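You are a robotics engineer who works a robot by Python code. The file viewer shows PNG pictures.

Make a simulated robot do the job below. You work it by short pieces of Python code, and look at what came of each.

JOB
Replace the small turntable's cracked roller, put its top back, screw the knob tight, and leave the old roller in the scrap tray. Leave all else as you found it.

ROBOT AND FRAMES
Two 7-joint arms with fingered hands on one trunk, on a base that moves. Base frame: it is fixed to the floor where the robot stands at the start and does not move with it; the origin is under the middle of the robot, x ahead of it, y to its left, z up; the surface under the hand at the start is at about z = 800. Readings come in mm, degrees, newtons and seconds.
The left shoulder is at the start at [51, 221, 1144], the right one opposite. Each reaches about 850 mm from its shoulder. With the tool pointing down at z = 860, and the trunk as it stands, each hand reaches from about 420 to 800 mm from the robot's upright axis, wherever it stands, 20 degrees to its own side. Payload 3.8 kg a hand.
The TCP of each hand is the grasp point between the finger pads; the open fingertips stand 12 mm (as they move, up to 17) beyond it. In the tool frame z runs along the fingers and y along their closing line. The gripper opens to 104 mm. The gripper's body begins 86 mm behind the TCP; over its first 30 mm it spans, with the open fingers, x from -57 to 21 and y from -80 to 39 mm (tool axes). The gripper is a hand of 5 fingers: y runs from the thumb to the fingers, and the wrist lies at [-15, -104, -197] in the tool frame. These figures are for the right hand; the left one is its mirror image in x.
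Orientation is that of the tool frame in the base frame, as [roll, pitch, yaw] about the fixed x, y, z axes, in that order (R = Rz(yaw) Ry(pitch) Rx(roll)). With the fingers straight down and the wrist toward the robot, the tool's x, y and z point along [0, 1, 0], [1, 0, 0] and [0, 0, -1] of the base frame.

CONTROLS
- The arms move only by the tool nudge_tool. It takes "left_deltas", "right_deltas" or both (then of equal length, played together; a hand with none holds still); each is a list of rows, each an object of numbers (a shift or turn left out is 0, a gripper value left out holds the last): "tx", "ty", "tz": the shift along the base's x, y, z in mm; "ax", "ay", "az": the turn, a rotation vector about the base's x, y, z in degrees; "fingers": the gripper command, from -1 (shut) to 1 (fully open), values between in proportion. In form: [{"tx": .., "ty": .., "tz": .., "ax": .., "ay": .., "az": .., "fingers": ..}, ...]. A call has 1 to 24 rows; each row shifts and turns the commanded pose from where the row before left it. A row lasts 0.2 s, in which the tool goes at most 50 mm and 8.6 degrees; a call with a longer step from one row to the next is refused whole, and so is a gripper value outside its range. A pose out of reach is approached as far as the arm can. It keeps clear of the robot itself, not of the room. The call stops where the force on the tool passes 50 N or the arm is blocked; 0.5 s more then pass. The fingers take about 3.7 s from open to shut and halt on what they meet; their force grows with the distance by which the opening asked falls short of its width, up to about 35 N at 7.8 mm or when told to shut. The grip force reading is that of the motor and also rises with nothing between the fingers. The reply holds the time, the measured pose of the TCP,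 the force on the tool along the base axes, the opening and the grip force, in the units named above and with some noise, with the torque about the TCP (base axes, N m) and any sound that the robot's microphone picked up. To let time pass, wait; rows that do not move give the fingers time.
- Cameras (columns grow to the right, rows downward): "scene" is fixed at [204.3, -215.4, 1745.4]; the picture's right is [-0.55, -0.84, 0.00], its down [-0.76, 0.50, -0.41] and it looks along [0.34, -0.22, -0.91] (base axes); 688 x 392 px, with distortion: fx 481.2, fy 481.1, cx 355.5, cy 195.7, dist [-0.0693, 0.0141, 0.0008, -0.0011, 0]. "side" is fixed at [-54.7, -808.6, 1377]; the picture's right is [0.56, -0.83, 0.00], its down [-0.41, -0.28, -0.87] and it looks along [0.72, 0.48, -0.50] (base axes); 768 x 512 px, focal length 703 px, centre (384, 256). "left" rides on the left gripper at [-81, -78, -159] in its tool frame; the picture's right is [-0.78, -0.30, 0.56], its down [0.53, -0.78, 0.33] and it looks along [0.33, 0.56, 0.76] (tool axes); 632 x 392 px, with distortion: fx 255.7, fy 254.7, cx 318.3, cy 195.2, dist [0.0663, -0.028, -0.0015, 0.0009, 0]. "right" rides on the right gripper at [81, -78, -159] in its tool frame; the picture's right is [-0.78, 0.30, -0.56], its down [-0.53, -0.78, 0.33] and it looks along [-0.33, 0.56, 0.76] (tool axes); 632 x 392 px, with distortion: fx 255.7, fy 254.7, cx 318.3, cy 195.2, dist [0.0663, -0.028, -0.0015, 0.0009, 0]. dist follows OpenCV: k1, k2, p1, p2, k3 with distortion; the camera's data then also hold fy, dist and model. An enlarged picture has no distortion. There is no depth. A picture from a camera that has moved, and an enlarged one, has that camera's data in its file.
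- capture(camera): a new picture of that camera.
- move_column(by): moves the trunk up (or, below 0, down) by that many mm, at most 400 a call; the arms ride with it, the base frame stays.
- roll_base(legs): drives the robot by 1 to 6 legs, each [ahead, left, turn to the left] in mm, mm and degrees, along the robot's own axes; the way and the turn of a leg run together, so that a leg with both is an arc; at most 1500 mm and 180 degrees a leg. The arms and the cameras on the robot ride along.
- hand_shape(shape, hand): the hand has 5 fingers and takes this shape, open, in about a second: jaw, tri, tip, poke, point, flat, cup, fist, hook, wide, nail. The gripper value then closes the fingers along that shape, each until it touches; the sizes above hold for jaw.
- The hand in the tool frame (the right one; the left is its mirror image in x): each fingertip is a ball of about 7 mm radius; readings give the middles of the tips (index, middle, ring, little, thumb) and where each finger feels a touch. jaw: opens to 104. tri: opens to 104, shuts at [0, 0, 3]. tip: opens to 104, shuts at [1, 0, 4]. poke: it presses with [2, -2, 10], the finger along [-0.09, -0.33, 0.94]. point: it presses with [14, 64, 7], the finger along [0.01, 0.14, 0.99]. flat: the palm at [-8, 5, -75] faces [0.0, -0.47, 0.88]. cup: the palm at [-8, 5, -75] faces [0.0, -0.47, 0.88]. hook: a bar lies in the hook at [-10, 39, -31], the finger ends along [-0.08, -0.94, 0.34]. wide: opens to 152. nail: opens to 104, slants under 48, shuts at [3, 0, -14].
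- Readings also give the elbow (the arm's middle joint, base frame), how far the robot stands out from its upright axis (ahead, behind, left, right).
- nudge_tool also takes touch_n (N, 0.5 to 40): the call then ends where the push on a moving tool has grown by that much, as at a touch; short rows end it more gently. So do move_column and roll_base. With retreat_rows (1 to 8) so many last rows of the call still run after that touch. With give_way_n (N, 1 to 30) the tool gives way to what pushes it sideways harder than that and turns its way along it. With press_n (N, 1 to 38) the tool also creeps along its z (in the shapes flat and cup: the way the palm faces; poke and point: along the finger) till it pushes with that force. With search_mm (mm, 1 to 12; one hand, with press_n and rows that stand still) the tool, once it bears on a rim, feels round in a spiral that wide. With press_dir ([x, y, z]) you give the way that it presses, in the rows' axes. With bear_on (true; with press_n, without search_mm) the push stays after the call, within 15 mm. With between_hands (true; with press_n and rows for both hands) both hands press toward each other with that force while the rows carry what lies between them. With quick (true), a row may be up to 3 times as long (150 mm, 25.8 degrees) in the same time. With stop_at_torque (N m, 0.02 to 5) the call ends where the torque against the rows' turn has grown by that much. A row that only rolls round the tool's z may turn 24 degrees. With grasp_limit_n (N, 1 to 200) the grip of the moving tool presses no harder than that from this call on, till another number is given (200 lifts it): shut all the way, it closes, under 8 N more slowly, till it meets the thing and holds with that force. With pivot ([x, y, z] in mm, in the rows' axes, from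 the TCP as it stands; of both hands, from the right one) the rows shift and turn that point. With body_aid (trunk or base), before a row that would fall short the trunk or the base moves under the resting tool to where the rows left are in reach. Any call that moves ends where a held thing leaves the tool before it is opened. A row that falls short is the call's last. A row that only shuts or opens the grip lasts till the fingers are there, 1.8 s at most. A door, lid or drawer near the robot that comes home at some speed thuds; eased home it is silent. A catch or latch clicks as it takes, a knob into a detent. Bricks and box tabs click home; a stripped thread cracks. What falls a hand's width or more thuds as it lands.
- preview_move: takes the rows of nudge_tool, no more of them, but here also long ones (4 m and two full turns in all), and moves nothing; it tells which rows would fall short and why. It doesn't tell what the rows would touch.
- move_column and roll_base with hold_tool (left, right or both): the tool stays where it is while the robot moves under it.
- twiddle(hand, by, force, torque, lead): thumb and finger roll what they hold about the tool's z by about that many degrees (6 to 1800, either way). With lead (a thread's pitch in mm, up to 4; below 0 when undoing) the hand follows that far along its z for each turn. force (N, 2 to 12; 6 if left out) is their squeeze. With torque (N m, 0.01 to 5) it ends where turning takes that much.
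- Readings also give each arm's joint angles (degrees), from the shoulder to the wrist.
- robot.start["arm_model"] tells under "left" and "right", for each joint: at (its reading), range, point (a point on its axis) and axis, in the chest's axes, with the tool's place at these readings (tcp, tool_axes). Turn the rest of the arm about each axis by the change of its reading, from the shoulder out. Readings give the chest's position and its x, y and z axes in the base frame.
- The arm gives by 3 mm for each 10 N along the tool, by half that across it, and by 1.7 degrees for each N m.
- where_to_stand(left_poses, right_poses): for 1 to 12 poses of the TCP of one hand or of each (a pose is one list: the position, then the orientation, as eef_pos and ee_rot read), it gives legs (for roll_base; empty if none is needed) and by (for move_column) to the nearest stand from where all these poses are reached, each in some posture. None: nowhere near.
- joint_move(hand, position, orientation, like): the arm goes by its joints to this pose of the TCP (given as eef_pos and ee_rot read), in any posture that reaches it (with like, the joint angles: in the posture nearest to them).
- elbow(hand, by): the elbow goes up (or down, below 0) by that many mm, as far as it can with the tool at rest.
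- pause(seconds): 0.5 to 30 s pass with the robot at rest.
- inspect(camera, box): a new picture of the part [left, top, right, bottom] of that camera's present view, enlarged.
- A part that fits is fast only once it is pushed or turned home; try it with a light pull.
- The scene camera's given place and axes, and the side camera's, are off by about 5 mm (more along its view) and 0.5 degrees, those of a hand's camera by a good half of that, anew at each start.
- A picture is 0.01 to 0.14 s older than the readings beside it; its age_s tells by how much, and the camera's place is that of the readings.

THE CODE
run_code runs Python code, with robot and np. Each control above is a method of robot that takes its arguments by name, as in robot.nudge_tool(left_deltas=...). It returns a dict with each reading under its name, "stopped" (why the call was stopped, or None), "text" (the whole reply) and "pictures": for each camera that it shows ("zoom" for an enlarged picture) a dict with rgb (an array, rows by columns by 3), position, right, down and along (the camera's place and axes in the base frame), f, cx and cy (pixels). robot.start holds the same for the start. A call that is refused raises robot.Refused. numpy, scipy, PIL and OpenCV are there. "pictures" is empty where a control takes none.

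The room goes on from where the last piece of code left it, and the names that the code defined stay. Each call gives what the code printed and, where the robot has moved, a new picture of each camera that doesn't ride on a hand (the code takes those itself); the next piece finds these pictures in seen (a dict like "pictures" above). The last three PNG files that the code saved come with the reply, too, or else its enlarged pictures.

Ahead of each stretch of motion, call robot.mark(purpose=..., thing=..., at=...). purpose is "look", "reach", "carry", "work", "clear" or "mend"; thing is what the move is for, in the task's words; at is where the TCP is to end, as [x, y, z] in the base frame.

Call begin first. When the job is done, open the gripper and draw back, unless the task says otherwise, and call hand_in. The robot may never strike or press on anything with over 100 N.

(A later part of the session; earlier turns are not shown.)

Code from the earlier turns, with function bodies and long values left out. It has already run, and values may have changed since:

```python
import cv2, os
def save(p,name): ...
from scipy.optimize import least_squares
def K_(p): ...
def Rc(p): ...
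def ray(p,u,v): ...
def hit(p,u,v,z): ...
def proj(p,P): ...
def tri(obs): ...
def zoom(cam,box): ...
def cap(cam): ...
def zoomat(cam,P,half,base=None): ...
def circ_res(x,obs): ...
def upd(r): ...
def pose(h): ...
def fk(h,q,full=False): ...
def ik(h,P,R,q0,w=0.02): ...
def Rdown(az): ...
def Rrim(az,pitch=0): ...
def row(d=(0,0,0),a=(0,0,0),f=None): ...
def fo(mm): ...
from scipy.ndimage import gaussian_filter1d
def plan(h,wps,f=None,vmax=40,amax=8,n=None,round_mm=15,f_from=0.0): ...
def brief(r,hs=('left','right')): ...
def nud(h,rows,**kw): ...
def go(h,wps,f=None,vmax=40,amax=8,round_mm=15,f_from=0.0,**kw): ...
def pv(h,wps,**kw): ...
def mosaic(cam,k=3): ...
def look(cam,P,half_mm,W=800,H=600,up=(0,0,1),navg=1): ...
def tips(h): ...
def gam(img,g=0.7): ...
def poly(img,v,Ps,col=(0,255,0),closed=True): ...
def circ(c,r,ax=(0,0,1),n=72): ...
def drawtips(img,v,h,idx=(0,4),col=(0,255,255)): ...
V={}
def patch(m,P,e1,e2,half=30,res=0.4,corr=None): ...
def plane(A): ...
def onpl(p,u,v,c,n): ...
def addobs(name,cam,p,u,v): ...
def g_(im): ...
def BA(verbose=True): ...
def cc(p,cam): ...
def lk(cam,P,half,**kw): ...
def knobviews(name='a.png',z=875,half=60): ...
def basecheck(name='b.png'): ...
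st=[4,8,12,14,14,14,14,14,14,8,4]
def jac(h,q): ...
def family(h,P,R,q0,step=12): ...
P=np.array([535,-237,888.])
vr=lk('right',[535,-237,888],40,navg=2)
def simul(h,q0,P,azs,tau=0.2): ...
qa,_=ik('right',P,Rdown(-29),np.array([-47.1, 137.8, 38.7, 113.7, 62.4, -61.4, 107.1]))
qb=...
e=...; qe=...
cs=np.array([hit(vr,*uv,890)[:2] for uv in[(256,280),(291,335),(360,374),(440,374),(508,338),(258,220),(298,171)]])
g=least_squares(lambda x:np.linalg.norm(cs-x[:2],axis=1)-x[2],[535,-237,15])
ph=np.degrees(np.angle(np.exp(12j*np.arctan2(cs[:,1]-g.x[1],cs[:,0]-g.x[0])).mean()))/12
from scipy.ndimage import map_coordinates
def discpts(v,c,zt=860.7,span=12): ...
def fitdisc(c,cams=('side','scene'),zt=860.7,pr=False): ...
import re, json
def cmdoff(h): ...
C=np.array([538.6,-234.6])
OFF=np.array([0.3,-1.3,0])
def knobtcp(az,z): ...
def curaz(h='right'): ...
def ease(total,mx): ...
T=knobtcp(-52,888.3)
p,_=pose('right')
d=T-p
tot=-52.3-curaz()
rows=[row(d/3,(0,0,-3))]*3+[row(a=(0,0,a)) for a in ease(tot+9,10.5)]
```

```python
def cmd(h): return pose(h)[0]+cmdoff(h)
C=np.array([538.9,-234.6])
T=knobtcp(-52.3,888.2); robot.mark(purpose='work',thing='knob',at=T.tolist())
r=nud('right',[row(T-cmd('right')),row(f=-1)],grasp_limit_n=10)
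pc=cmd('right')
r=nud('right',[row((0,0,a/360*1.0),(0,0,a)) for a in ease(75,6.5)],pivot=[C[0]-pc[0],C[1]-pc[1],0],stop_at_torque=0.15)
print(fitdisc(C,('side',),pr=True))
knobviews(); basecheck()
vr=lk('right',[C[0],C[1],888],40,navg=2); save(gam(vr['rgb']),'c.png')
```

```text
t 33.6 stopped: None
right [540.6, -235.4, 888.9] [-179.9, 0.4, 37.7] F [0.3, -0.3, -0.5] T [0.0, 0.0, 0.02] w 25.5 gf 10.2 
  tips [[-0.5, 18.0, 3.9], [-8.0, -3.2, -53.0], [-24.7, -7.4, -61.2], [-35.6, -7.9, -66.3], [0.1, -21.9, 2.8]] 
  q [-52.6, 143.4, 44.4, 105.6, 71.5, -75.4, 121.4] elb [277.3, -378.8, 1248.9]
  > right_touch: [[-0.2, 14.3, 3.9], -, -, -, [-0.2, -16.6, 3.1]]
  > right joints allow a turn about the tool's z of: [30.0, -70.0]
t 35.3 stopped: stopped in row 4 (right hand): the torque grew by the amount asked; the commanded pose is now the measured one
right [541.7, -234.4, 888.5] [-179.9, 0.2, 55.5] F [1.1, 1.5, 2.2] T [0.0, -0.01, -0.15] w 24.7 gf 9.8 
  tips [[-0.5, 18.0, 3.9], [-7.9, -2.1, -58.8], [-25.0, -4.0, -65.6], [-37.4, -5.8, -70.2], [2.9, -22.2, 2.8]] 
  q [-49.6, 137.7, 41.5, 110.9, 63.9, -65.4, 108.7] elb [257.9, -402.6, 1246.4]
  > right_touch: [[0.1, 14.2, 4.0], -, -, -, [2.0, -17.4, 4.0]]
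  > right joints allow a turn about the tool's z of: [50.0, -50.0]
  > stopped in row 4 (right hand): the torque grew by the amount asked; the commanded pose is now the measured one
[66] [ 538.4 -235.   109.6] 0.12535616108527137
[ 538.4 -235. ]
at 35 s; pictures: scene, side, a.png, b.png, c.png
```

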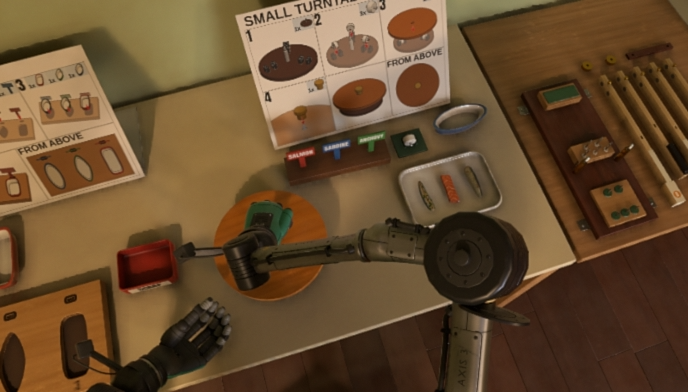

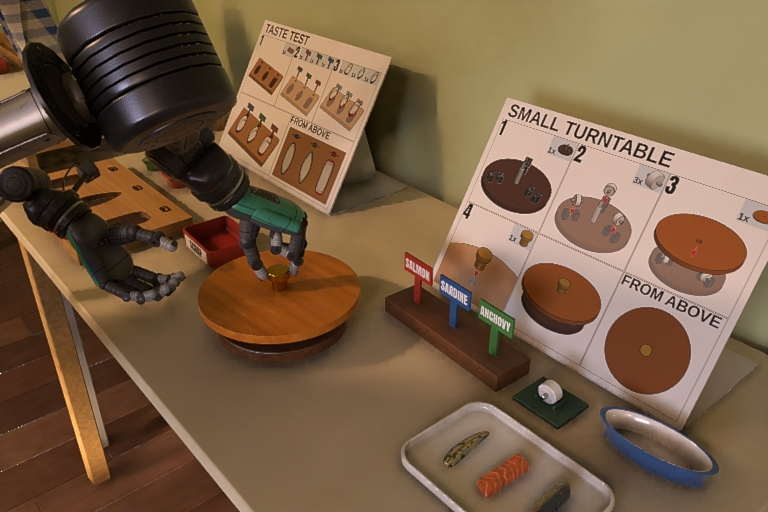

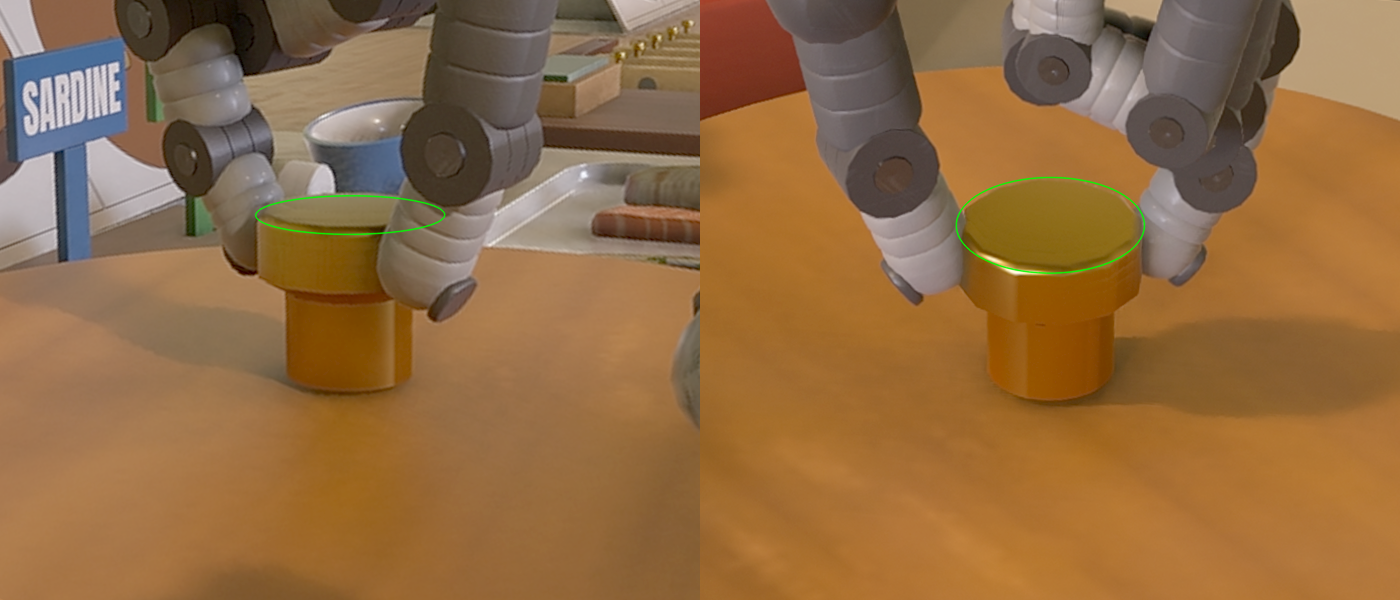

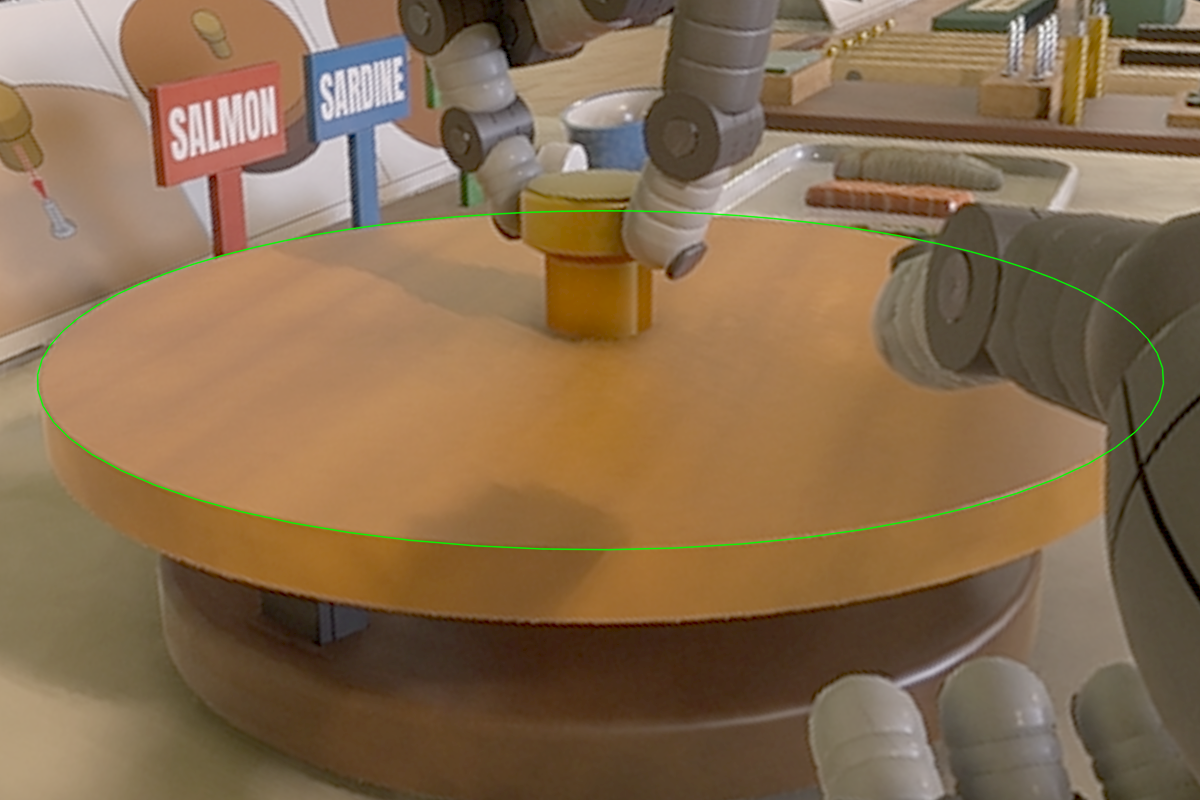

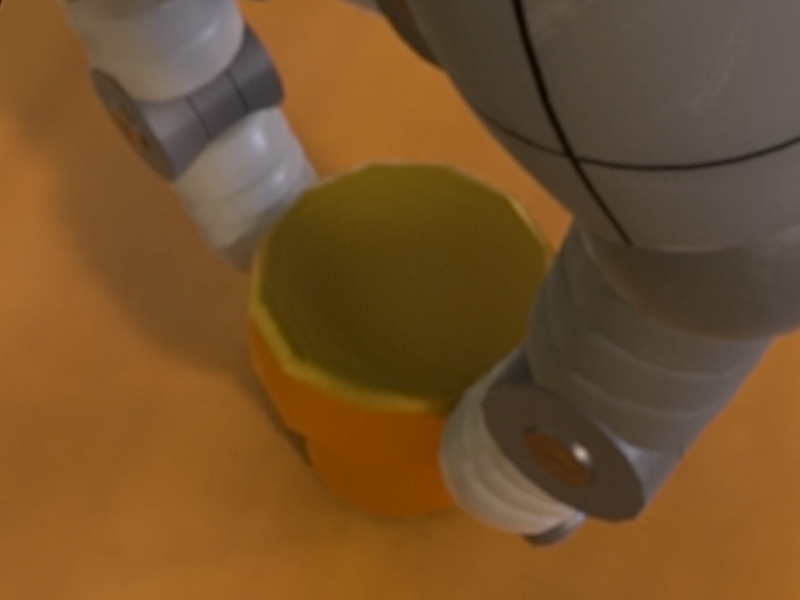

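```python
h=hit(V['lb'],323,644,820); print('fork az',np.degrees(np.arctan2(*(h[:2]-C)[::-1])),np.linalg.norm(h[:2]-C))
def phase(v,uvs,z):
    cs=np.array([hit(v,*uv,z)[:2] for uv in uvs]); g=least_squares(lambda x:np.linalg.norm(cs-x[:2],axis=1)-15.1,C)
    return g.x,np.degrees(np.angle(np.exp(12j*np.arctan2(cs[:,1]-g.x[1],cs[:,0]-g.x[0])).mean()))/12
print(phase(vr,[(256,308),(290,364),(360,400),(370,165),(445,168),(512,199)],889.5))
robot.mark(purpose='mend',thing='knob',at=[C[0],C[1],888])
T=knobtcp(-52,903); d=T-cmd('right'); da=-52-curaz()
r=nud('right',[row(f=fo(46)),row(d/2,(0,0,da/3)),row(d/2,(0,0,da/3)),row(a=(0,0,da/3))])
r=upd(robot.hand_shape(shape='tri',hand='right')); brief(r,('right',))
r=nud('right',[row((0,0,-1.5),f=fo(42))]*10)
knobviews()
vr=lk('right',[C[0],C[1],888],50,navg=2); save(gam(vr['rgb']),'c.png')
```

```text
fork az 56.65519047471435 78.24139919252057
(array([ 538.8, -236.2]), np.float64(-7.193407745415509))
t 37.6 stopped: None
right [540.3, -235.6, 903.4] [180.0, 0.6, 38.1] F [0.4, -0.3, -0.3] T [0.01, 0.02, 0.01] w 45.8 gf 0.0 
  tips [[-0.5, 29.8, 4.0], [-9.7, -4.3, -47.0], [-24.6, -6.8, -55.1], [-36.8, -8.4, -61.8], [1.0, -31.3, 2.2]] 
  q [-50.5, 143.0, 44.3, 106.5, 72.7, -75.8, 120.1] elb [271.9, -381.3, 1256.2]
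  > right joints allow a turn about the tool's z of: [30.0, -70.0]
t 38.5 stopped: None
right [540.2, -236.0, 903.0] [180.0, 0.6, 38.2] F [0.1, 0.2, 0.3] T [0.0, 0.01, 0.05] w 96.6 gf 0.0 
  tips [[8.6, 58.2, 2.4], [-8.6, 52.9, 5.3], [-24.6, -6.8, -55.1], [-36.8, -8.4, -61.8], [0.5, -58.1, 2.1]] 
  q [-50.5, 143.0, 44.3, 106.5, 72.6, -75.7, 120.0] elb [271.9, -381.3, 1256.2]
t 40.8 stopped: None
right [539.1, -236.6, 887.9] [180.0, 0.6, 38.2] F [0.4, 0.8, -0.4] T [0.02, -0.02, -0.02] w 42.0 gf 0.1 
  tips [[9.1, 27.7, 4.5], [-8.6, 27.9, 3.9], [-24.6, -6.8, -55.1], [-35.5, -7.5, -62.4], [0.3, -29.0, 3.0]] 
  q [-52.1, 143.4, 43.6, 106.1, 71.4, -74.7, 121.2] elb [275.6, -380.4, 1248.1]
  > right joints allow a turn about the tool's z of: [30.0, -70.0]
at 41 s; pictures: scene, side, a.png, c.png
```

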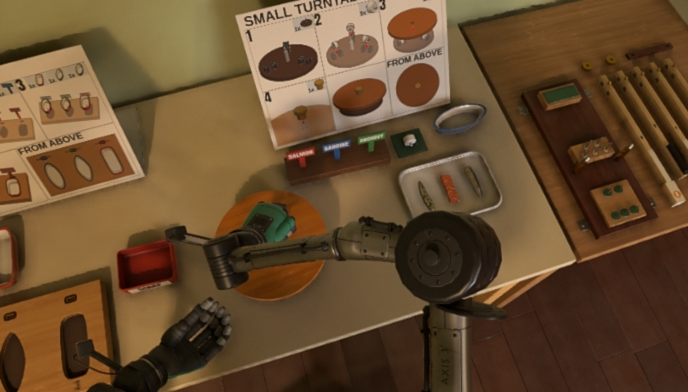

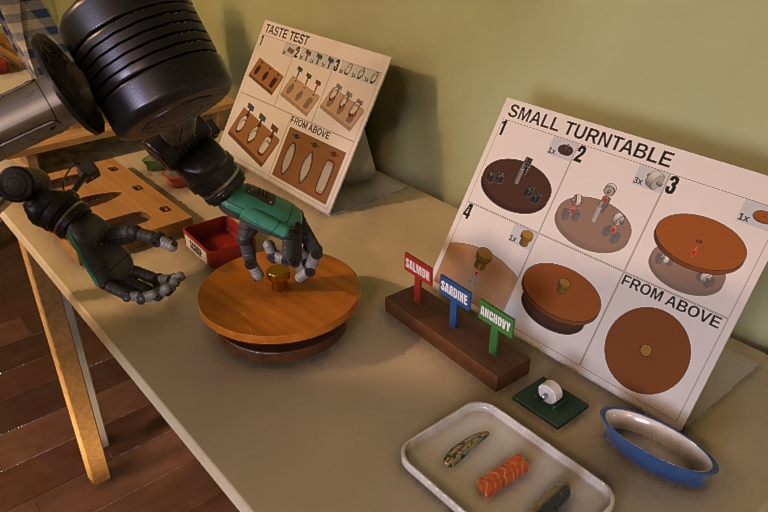

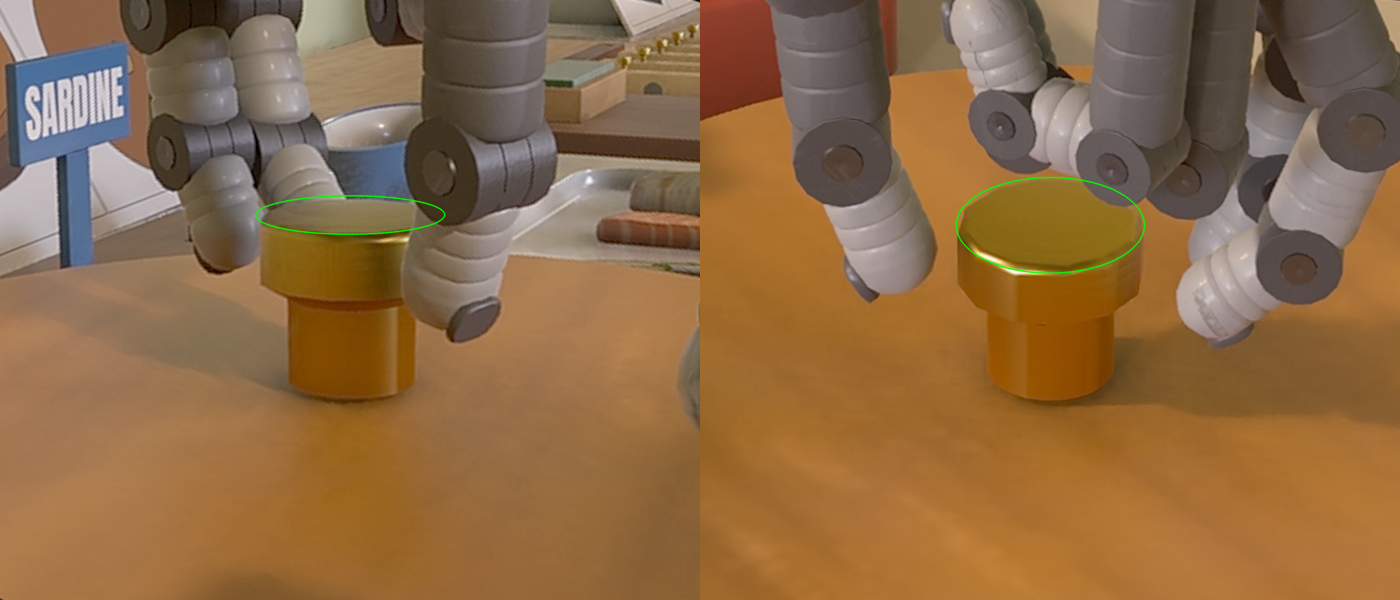

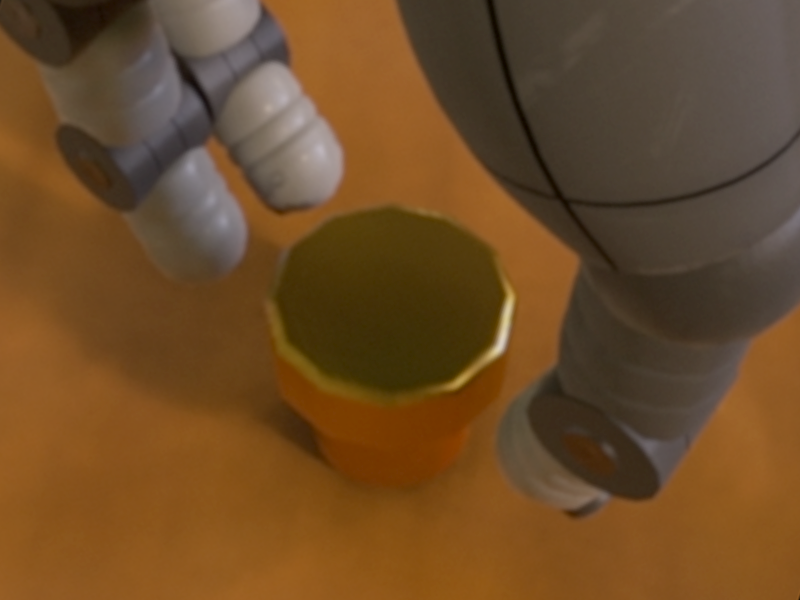

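```python
robot.mark(purpose='work',thing='knob',at=[C[0],C[1],888])
r=nud('right',[row((0.2,0.4,1.0)),row(f=-1)],grasp_limit_n=30)
pc=cmd('right'); print(pc)
r=nud('right',[row()]*2+[row(a=(0,0,a)) for a in ease(30,4)],pivot=[C[0]-pc[0],C[1]-pc[1],0],stop_at_torque=0.8,press_n=7)
print(fitdisc(C,('side',),pr=True))
knobviews(); basecheck()
vr=lk('right',[C[0],C[1],888],40,navg=2); save(gam(vr['rgb']),'c.png')
```

```text
t 42.7 stopped: None
right [538.5, -234.5, 888.7] [-180.0, 0.5, 38.4] F [-0.7, 1.1, 0.0] T [0.03, -0.01, 0.04] w 20.6 gf 30.2 
  tips [[7.9, 17.1, 4.3], [-7.9, 17.2, 3.2], [-25.3, -6.5, -62.3], [-36.4, -6.9, -66.9], [0.0, -20.5, 2.9]] 
  q [-52.1, 143.6, 43.7, 106.0, 71.4, -74.7, 121.2] elb [276.1, -379.8, 1246.5]
  > right_touch: [[7.2, 13.3, 3.3], [-6.2, 12.5, 3.8], -, -, [-0.6, -15.5, 2.8]]
  > right joints allow a turn about the tool's z of: [30.0, -70.0]
[ 539.1 -235.6  888.9]
t 45.5 stopped: None
right [539.8, -232.4, 887.7] [180.0, 0.3, 68.0] F [-0.6, 3.1, 6.0] T [0.01, -0.03, -0.12] w 20.4 gf 30.1 
  tips [[9.1, 16.3, 3.9], [-10.7, 16.0, 2.9], [-24.6, -3.8, -66.1], [-36.6, -5.7, -70.6], [0.6, -19.6, 2.1]] 
  q [-47.4, 134.3, 38.6, 113.2, 60.2, -57.1, 98.7] elb [243.1, -415.4, 1248.0]
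  > right_touch: [[7.0, 12.9, 4.1], [-9.1, 12.6, 4.4], -, -, [-0.2, -15.7, 3.2]]
  > right joints allow a turn about the tool's z of: [60.0, -40.0]
[65] [ 538.4 -234.9  109.6] 0.12339949509522796
[ 538.4 -234.9]
at 45 s; pictures: scene, side, a.png, b.png, c.png
```

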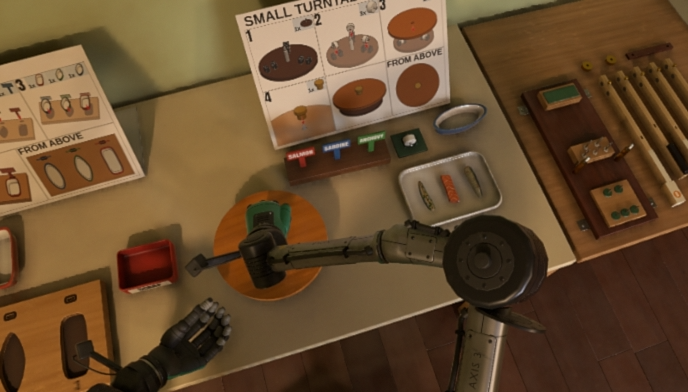

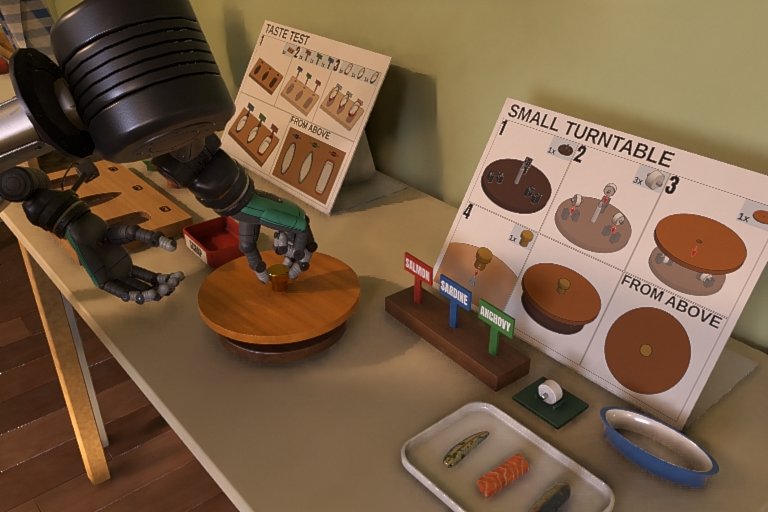

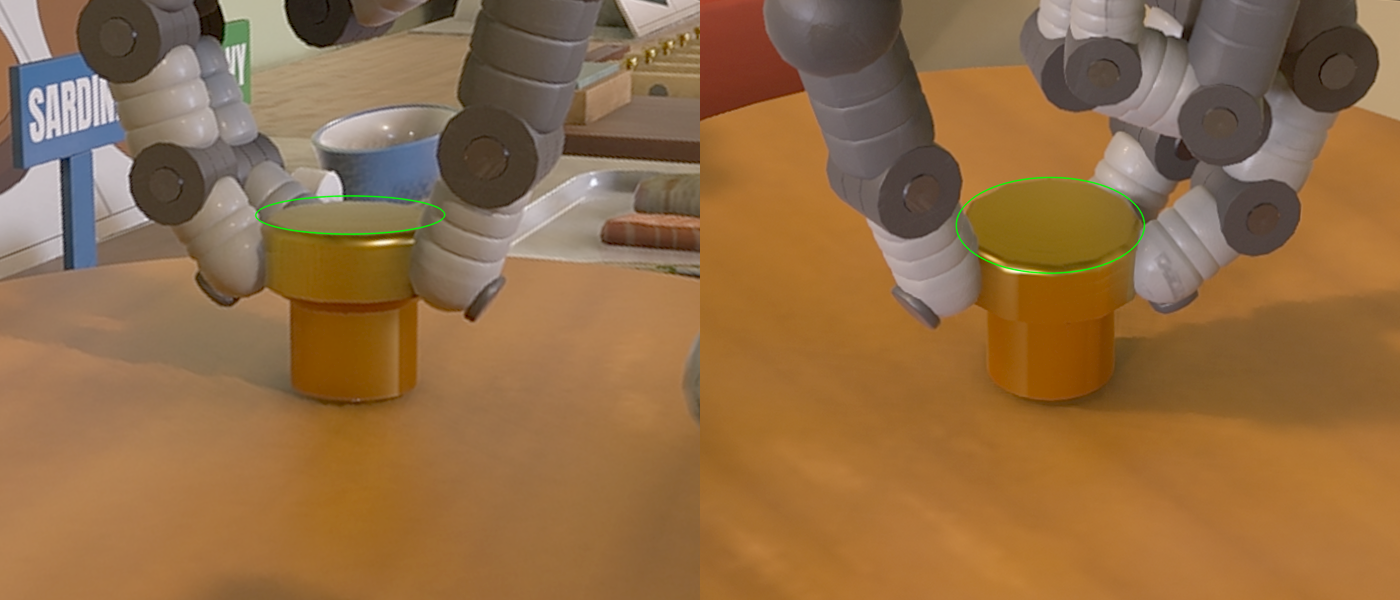

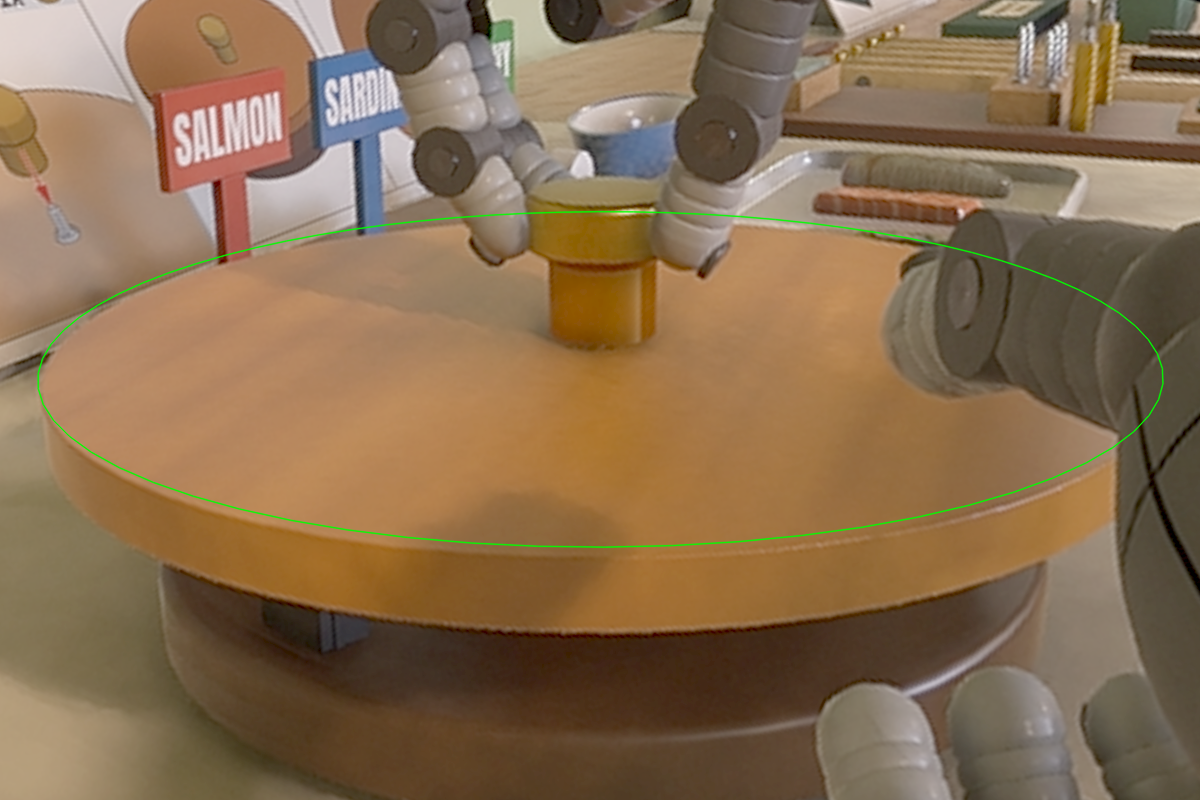

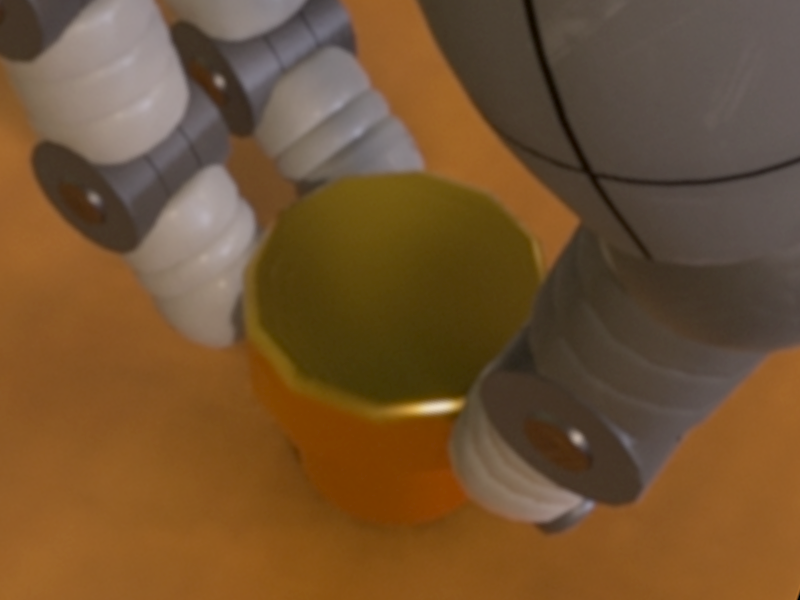

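```python
print(phase(vr,[(253,327),(298,385),(378,412),(460,405),(255,260),(345,178),(420,173),(490,198)],889.5))
C=np.array([538.7,-234.8]); pc=cmd('right'); print(pc)
r=nud('right',[row(a=(0,0,a)) for a in ease(48,5)],pivot=[C[0]-pc[0],C[1]-pc[1],0],stop_at_torque=0.5,press_n=3)
print(fitdisc(C,('side',),pr=True))
def sidek(half=35):
    v=lk('side',[C[0],C[1],878],half,W=700,H=700,navg=2); V['sk']=v; im=gam(v['rgb'],0.6); poly(im,v,circ([C[0],C[1],890.1],16)); return im
vr=lk('right',[C[0],C[1],888],35,W=700,H=700,navg=2); save(np.hstack([sidek(),gam(vr['rgb'])]),'c.png')
```

```text
(array([ 539.2, -235. ]), np.float64(12.98433836208921))
[ 539.8 -235.6  884.8]
t 48.1 stopped: None
right [540.8, -236.1, 888.0] [-180.0, 0.4, 116.0] F [0.0, -1.1, 2.0] T [-0.03, -0.03, 0.0] w 19.6 gf 30.3 
  tips [[10.0, 17.0, 4.4], [-10.2, 16.2, 3.0], [-24.6, -3.8, -66.1], [-36.6, -5.7, -70.6], [4.4, -20.5, 3.3]] 
  q [-41.9, 126.0, 30.3, 108.3, 87.5, -24.8, 26.0] elb [209.8, -450.3, 1243.0]
  > right_touch: [[8.5, 12.7, 4.0], [-7.5, 12.1, 2.7], -, -, [3.6, -16.4, 3.8]]
  > right joints allow a turn about the tool's z of: [0.0, 0.0]
[67] [ 538.4 -235.   109.6] 0.13154666434139983
[ 538.4 -235. ]
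at 48 s; pictures: scene, side, c.png
```

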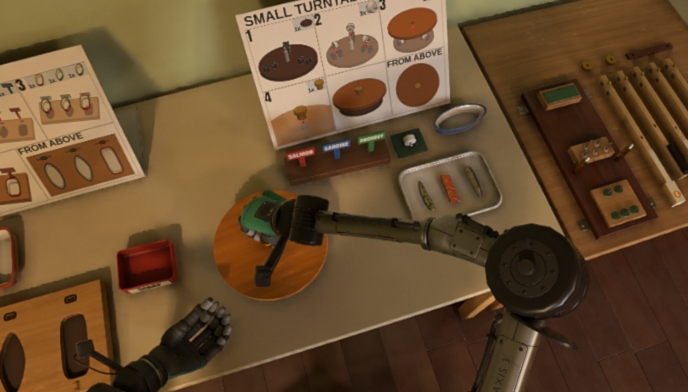

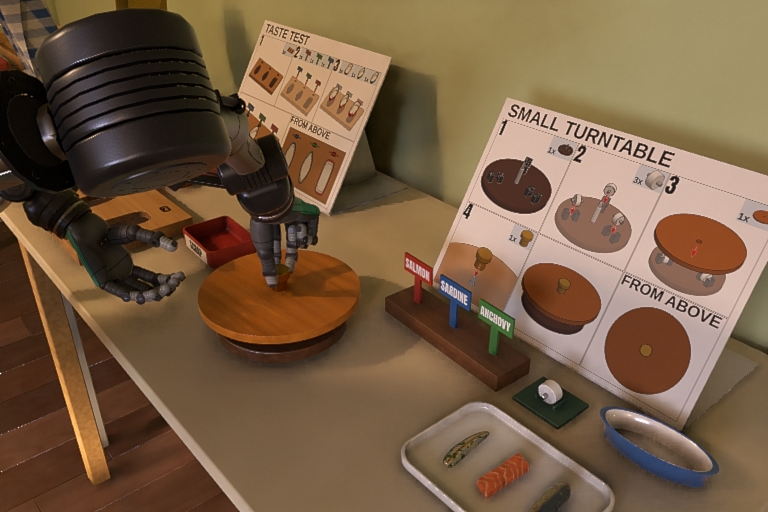

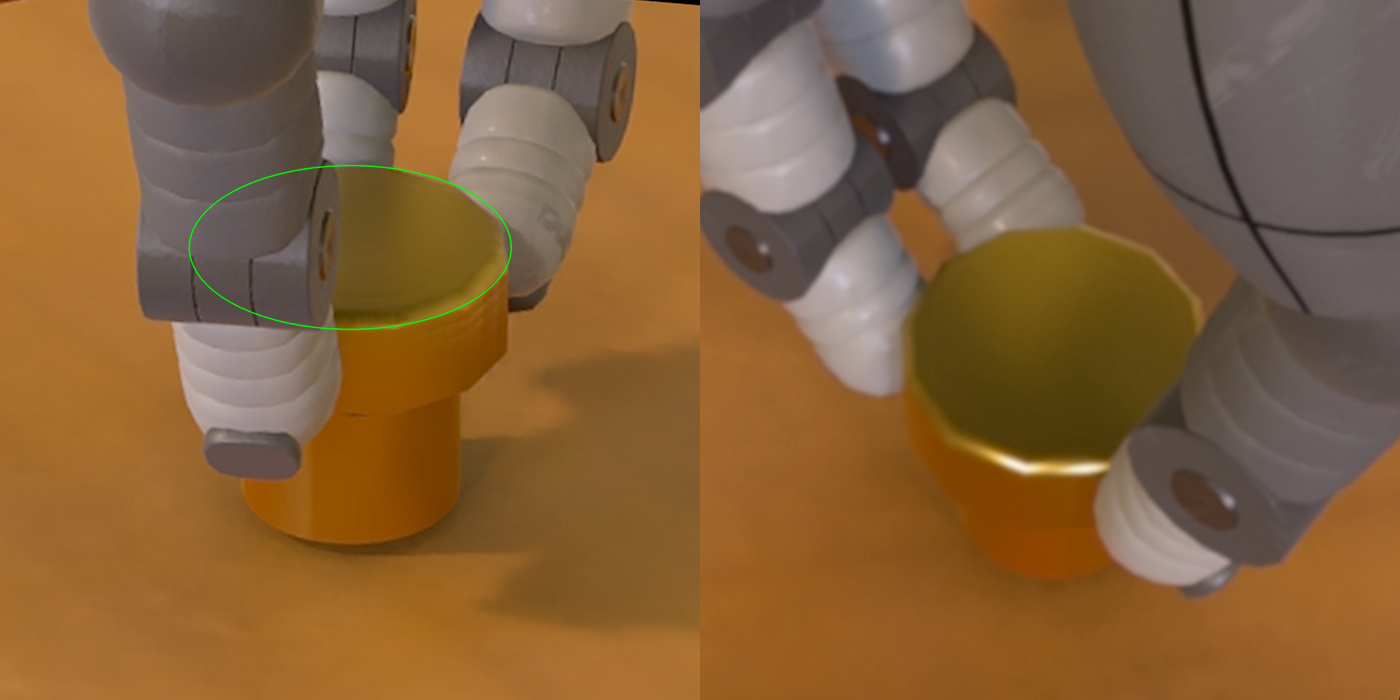

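```python
OFF=np.array([0.2,-0.8,0]); turned=70.
def knob_rise():
    v=lk('side',[C[0],C[1],878],35,W=700,H=700,navg=2); V['sk']=v
    im=cv2.GaussianBlur(v['rgb'].astype(np.float32),(0,0),1.5); g=(im[...,1]/(im[...,0]+5))[:,310:390].mean(1)
    d=np.gradient(g); k=d[20:200].argmax()+20
    return k,gam(v['rgb'],0.6)
def windback(az,z,f=44,step=15):
    da=az-curaz(); w=ease(da,step); d=knobtcp(az,z)-cmd('right')
    return upd(robot.nudge_tool(right_deltas=[row(f=fo(f))]+[row(d*a/da,(0,0,a)) for a in w]))
def short(r): print(r['clock'],r['stopped'],r['right_eef_pos'],round(curaz(),1),'F',r['right_wrist_force'],'T',r['right_ft_torque'],'w',r['right_grip_width'],r.get('right_touch'),[l for l in r['text'].split('\n') if 'sound' in l or 'hear' in l])
def stroke(total,pitch,grip=12,step=6.5,**kw):
    pc=cmd('right')
    r=upd(robot.nudge_tool(right_deltas=[row(f=-1)]+[row((0,0,a/360*pitch),(0,0,a)) for a in ease(total,step)],pivot=[C[0]-pc[0],C[1]-pc[1],0],grasp_limit_n=grip,**kw)); short(r); return r
ims=[]
for i in range(4):
    r=windback(-64,888.3+turned/360*1.2); k,im=knob_rise(); ims.append(im); c=fitdisc(C,('side',)); print('turned',turned,'edge row',k,'centre',c)
    C=c+[0.3,0.2]
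    r=stroke(90,1.2,stop_at_torque=0.2)
    if r['stopped'] or r['right_grip_width']<17: break
    turned+=90
save(cv2.resize(np.hstack(ims),None,fx=0.55,fy=0.55),'a.png')
```

```text
turned 70.0 edge row 178 centre [ 538.4 -235.1]
55.8 None [540.4, -236.3, 888.1] 26.4 F [1.9, 1.9, 0.0] T [0.06, -0.05, -0.04] w 23.9 [[7.3, 13.8, 5.0], [-7.1, 12.9, 4.1], None, None, [0.6, -15.7, 2.7]] []
turned 160.0 edge row 182 centre [ 538.4 -235.1]
63.8 None [540.6, -234.0, 888.5] 26.4 F [4.9, -0.2, -0.1] T [0.0, -0.04, -0.05] w 23.4 [[7.1, 12.7, 4.1], [-7.0, 13.3, 4.6], None, None, [-0.7, -16.6, 3.0]] []
turned 250.0 edge row 173 centre [ 538.2 -235.2]
72.1 None [540.0, -235.6, 889.8] 25.7 F [2.5, 1.8, 0.1] T [0.03, -0.07, -0.06] w 20.4 [[7.8, 13.0, 5.3], [-6.3, 13.0, 3.7], None, None, [0.1, -15.7, 3.1]] []
turned 340.0 edge row 173 centre [ 538.3 -235.1]
79.7 None [539.8, -235.4, 890.6] 25.9 F [0.7, 2.0, -0.2] T [-0.01, 0.02, 0.0] w 23.7 [[6.4, 14.2, 3.6], [-5.6, 13.5, 3.7], None, None, [-0.6, -15.8, 2.9]] []
at 80 s; pictures: scene, side, a.png
```

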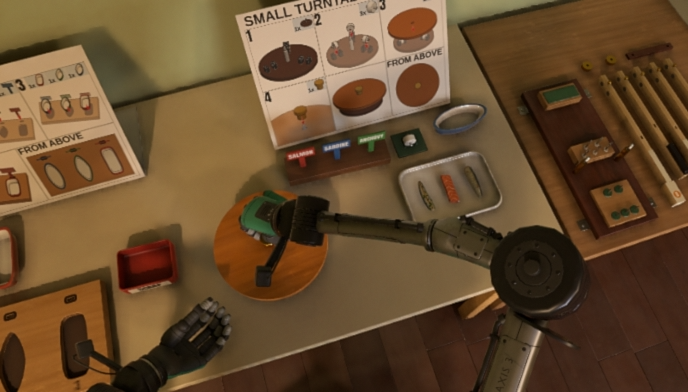

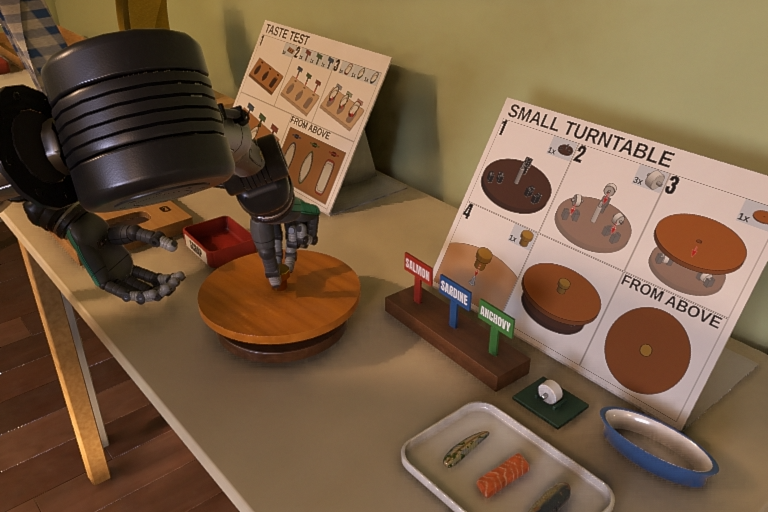

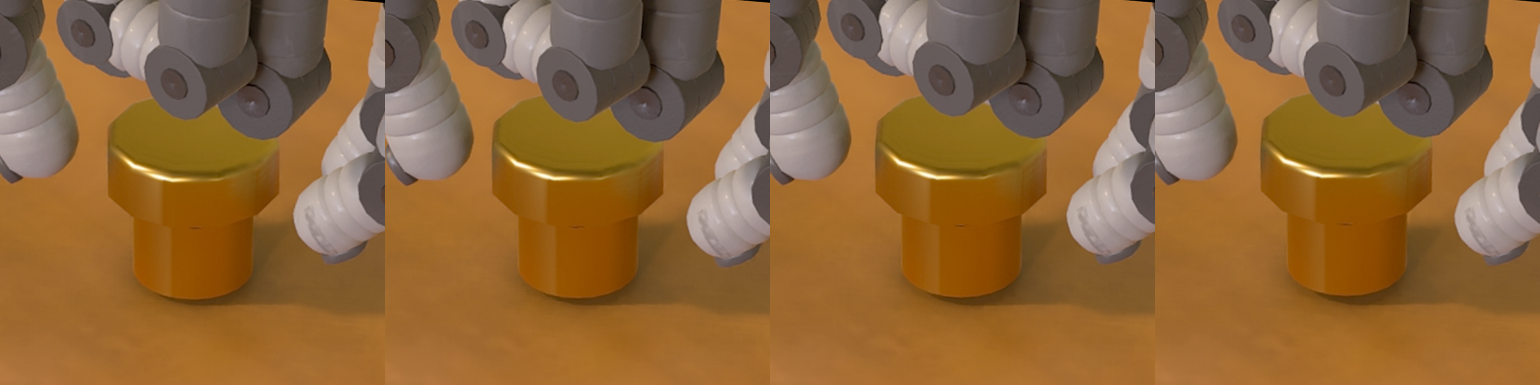

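```python
OFF=np.array([0.2,-1.3,0]); print(turned)
def stem_row():
    v=lk('side',[C[0],C[1],878],35,W=700,H=700,navg=2); V['sk']=v
    im=cv2.GaussianBlur(v['rgb'].astype(np.float32),(0,0),1.2); g=(im[...,1]/(im[...,0]+3))[:,335:365].mean(1)
    d=np.gradient(g); k=d[400:570].argmax()+400
    o,dd=ray(v,350,k); n=np.r_[dd[:2]/np.linalg.norm(dd[:2]),0]; Pq=onpl(v,350,k,np.r_[C,0]-11*n,n)
    return Pq[2],gam(v['rgb'],0.6)
zb,im=stem_row(); print('stem bottom',zb)
def unscrew(n):
    global turned,C,zb
    ims=[]
    for i in range(n):
        r=windback(-66,zb+26.3); c=fitdisc(C,('side',))
        if np.linalg.norm(c+[0.3,0.2]-C)>1.5: print('moved',c); break
        C=c+[0.3,0.2]
        r=stroke(90,1.0+4*1.1,grip=14,stop_at_torque=0.2)
        z1,im=stem_row(); ims.append(im[100:650,130:570]); turned+=90; print('turned',turned,'stem bottom',round(z1,2),'centre',c)
        jump=z1-zb; zb=z1
        if r['stopped'] or r['right_grip_width']<17 or abs(jump-0.27)>0.4 or r['right_wrist_force'][2]>-0.9: print('check'); break
    save(cv2.resize(np.hstack(ims[-4:]),None,fx=0.8,fy=0.8),'a.png')
unscrew(4)
```

```text
430.0
stem bottom 862.5985377115026
87.8 None [539.5, -234.0, 889.1] 24.0 F [1.0, -0.4, -0.2] T [0.0, -0.03, 0.02] w 21.2 [[7.4, 13.0, 5.3], [-5.9, 12.7, 4.4], None, None, [0.3, -17.1, 3.6]] []
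turned 520.0 stem bottom 862.48 centre [ 538.3 -235.2]
check
at 88 s; pictures: scene, side, a.png
```

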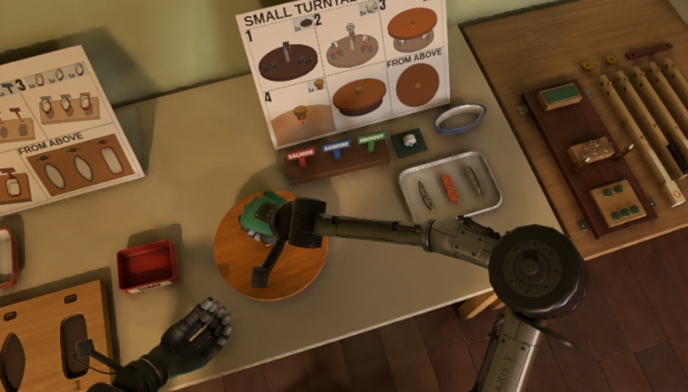

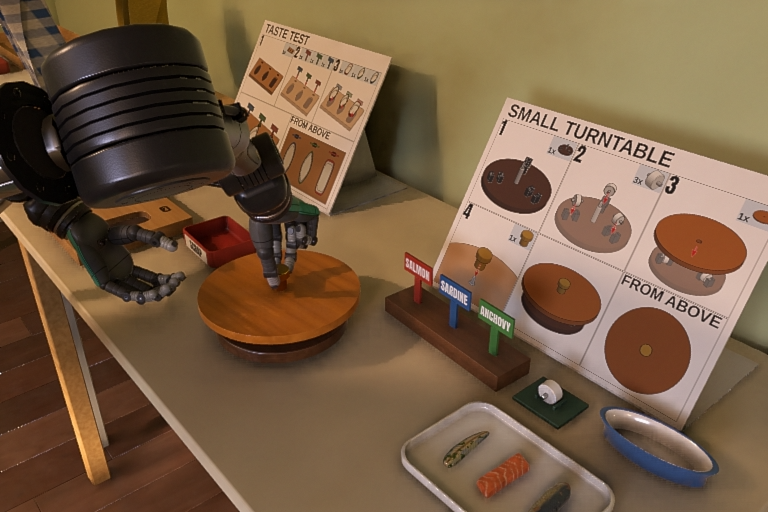

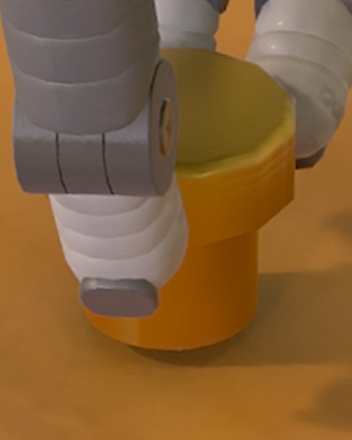

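```python
def unscrew(n,pull=2.5):
    global turned,C,zb
    ims=[]
    for i in range(n):
        r=windback(-66,zb+26.0); c=fitdisc(C,('side',))
        if np.linalg.norm(c+[0.3,0.2]-C)>1.5: print('moved',c); break
        C=c+[0.3,0.2]; z0,_=stem_row()
        pc=cmd('right'); w=ease(90,6.5); dz=w/360*1.0; dz[-5:]+=pull/5
        r=upd(robot.nudge_tool(right_deltas=[row(f=-1)]+[row((0,0,z),(0,0,a)) for a,z in zip(w,dz)],pivot=[C[0]-pc[0],C[1]-pc[1],0],grasp_limit_n=14,stop_at_torque=0.2)); short(r)
        z1,im=stem_row(); ims.append(im[60:650,130:570]); turned+=90; print('   turned',turned,'stem bottom',round(z0,2),round(z1,2),'centre',c)
        jump=z1-z0; zb=z0+0.25
        if r['stopped'] or r['right_grip_width']<17 or abs(jump-0.27)>0.65: print('check'); break
    if ims: save(cv2.resize(np.hstack(ims[-4:]),None,fx=0.8,fy=0.8),'a.png')
unscrew(4)
```

```text
95.5 None [539.1, -234.2, 888.2] 24.3 F [3.6, 1.2, -3.8] T [0.04, -0.07, -0.03] w 20.5 [[6.9, 11.8, 5.2], [-5.5, 12.0, 5.2], None, None, [0.7, -17.5, 3.3]] []
   turned 610.0 stem bottom 862.84 863.31 centre [ 537.7 -235.4]
103.9 None [538.7, -233.5, 889.1] 23.7 F [-0.2, 2.2, -2.1] T [0.01, -0.01, 0.02] w 22.2 [[7.3, 13.3, 5.5], [-7.1, 12.6, 4.1], None, None, [0.0, -16.7, 3.0]] []
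   turned 700.0 stem bottom 863.66 863.78 centre [ 537.1 -235.4]
112.2 None [539.4, -235.5, 889.4] 24.4 F [1.2, 2.5, -1.7] T [0.01, -0.04, 0.01] w 21.9 [[8.3, 12.3, 5.3], [-6.4, 11.1, 4.3], None, None, [0.3, -18.1, 3.2]] []
   turned 790.0 stem bottom 863.66 864.02 centre [ 537.1 -235.3]
120.5 None [537.7, -234.6, 890.8] 23.9 F [1.4, 2.3, -3.0] T [0.04, -0.07, -0.04] w 21.6 [[7.6, 11.6, 3.9], [-6.5, 10.3, 4.4], None, None, [-0.2, -18.1, 3.6]] []
   turned 880.0 stem bottom 864.02 863.54 centre [ 537.  -235.5]
check
at 120 s; pictures: scene, side, a.png
```

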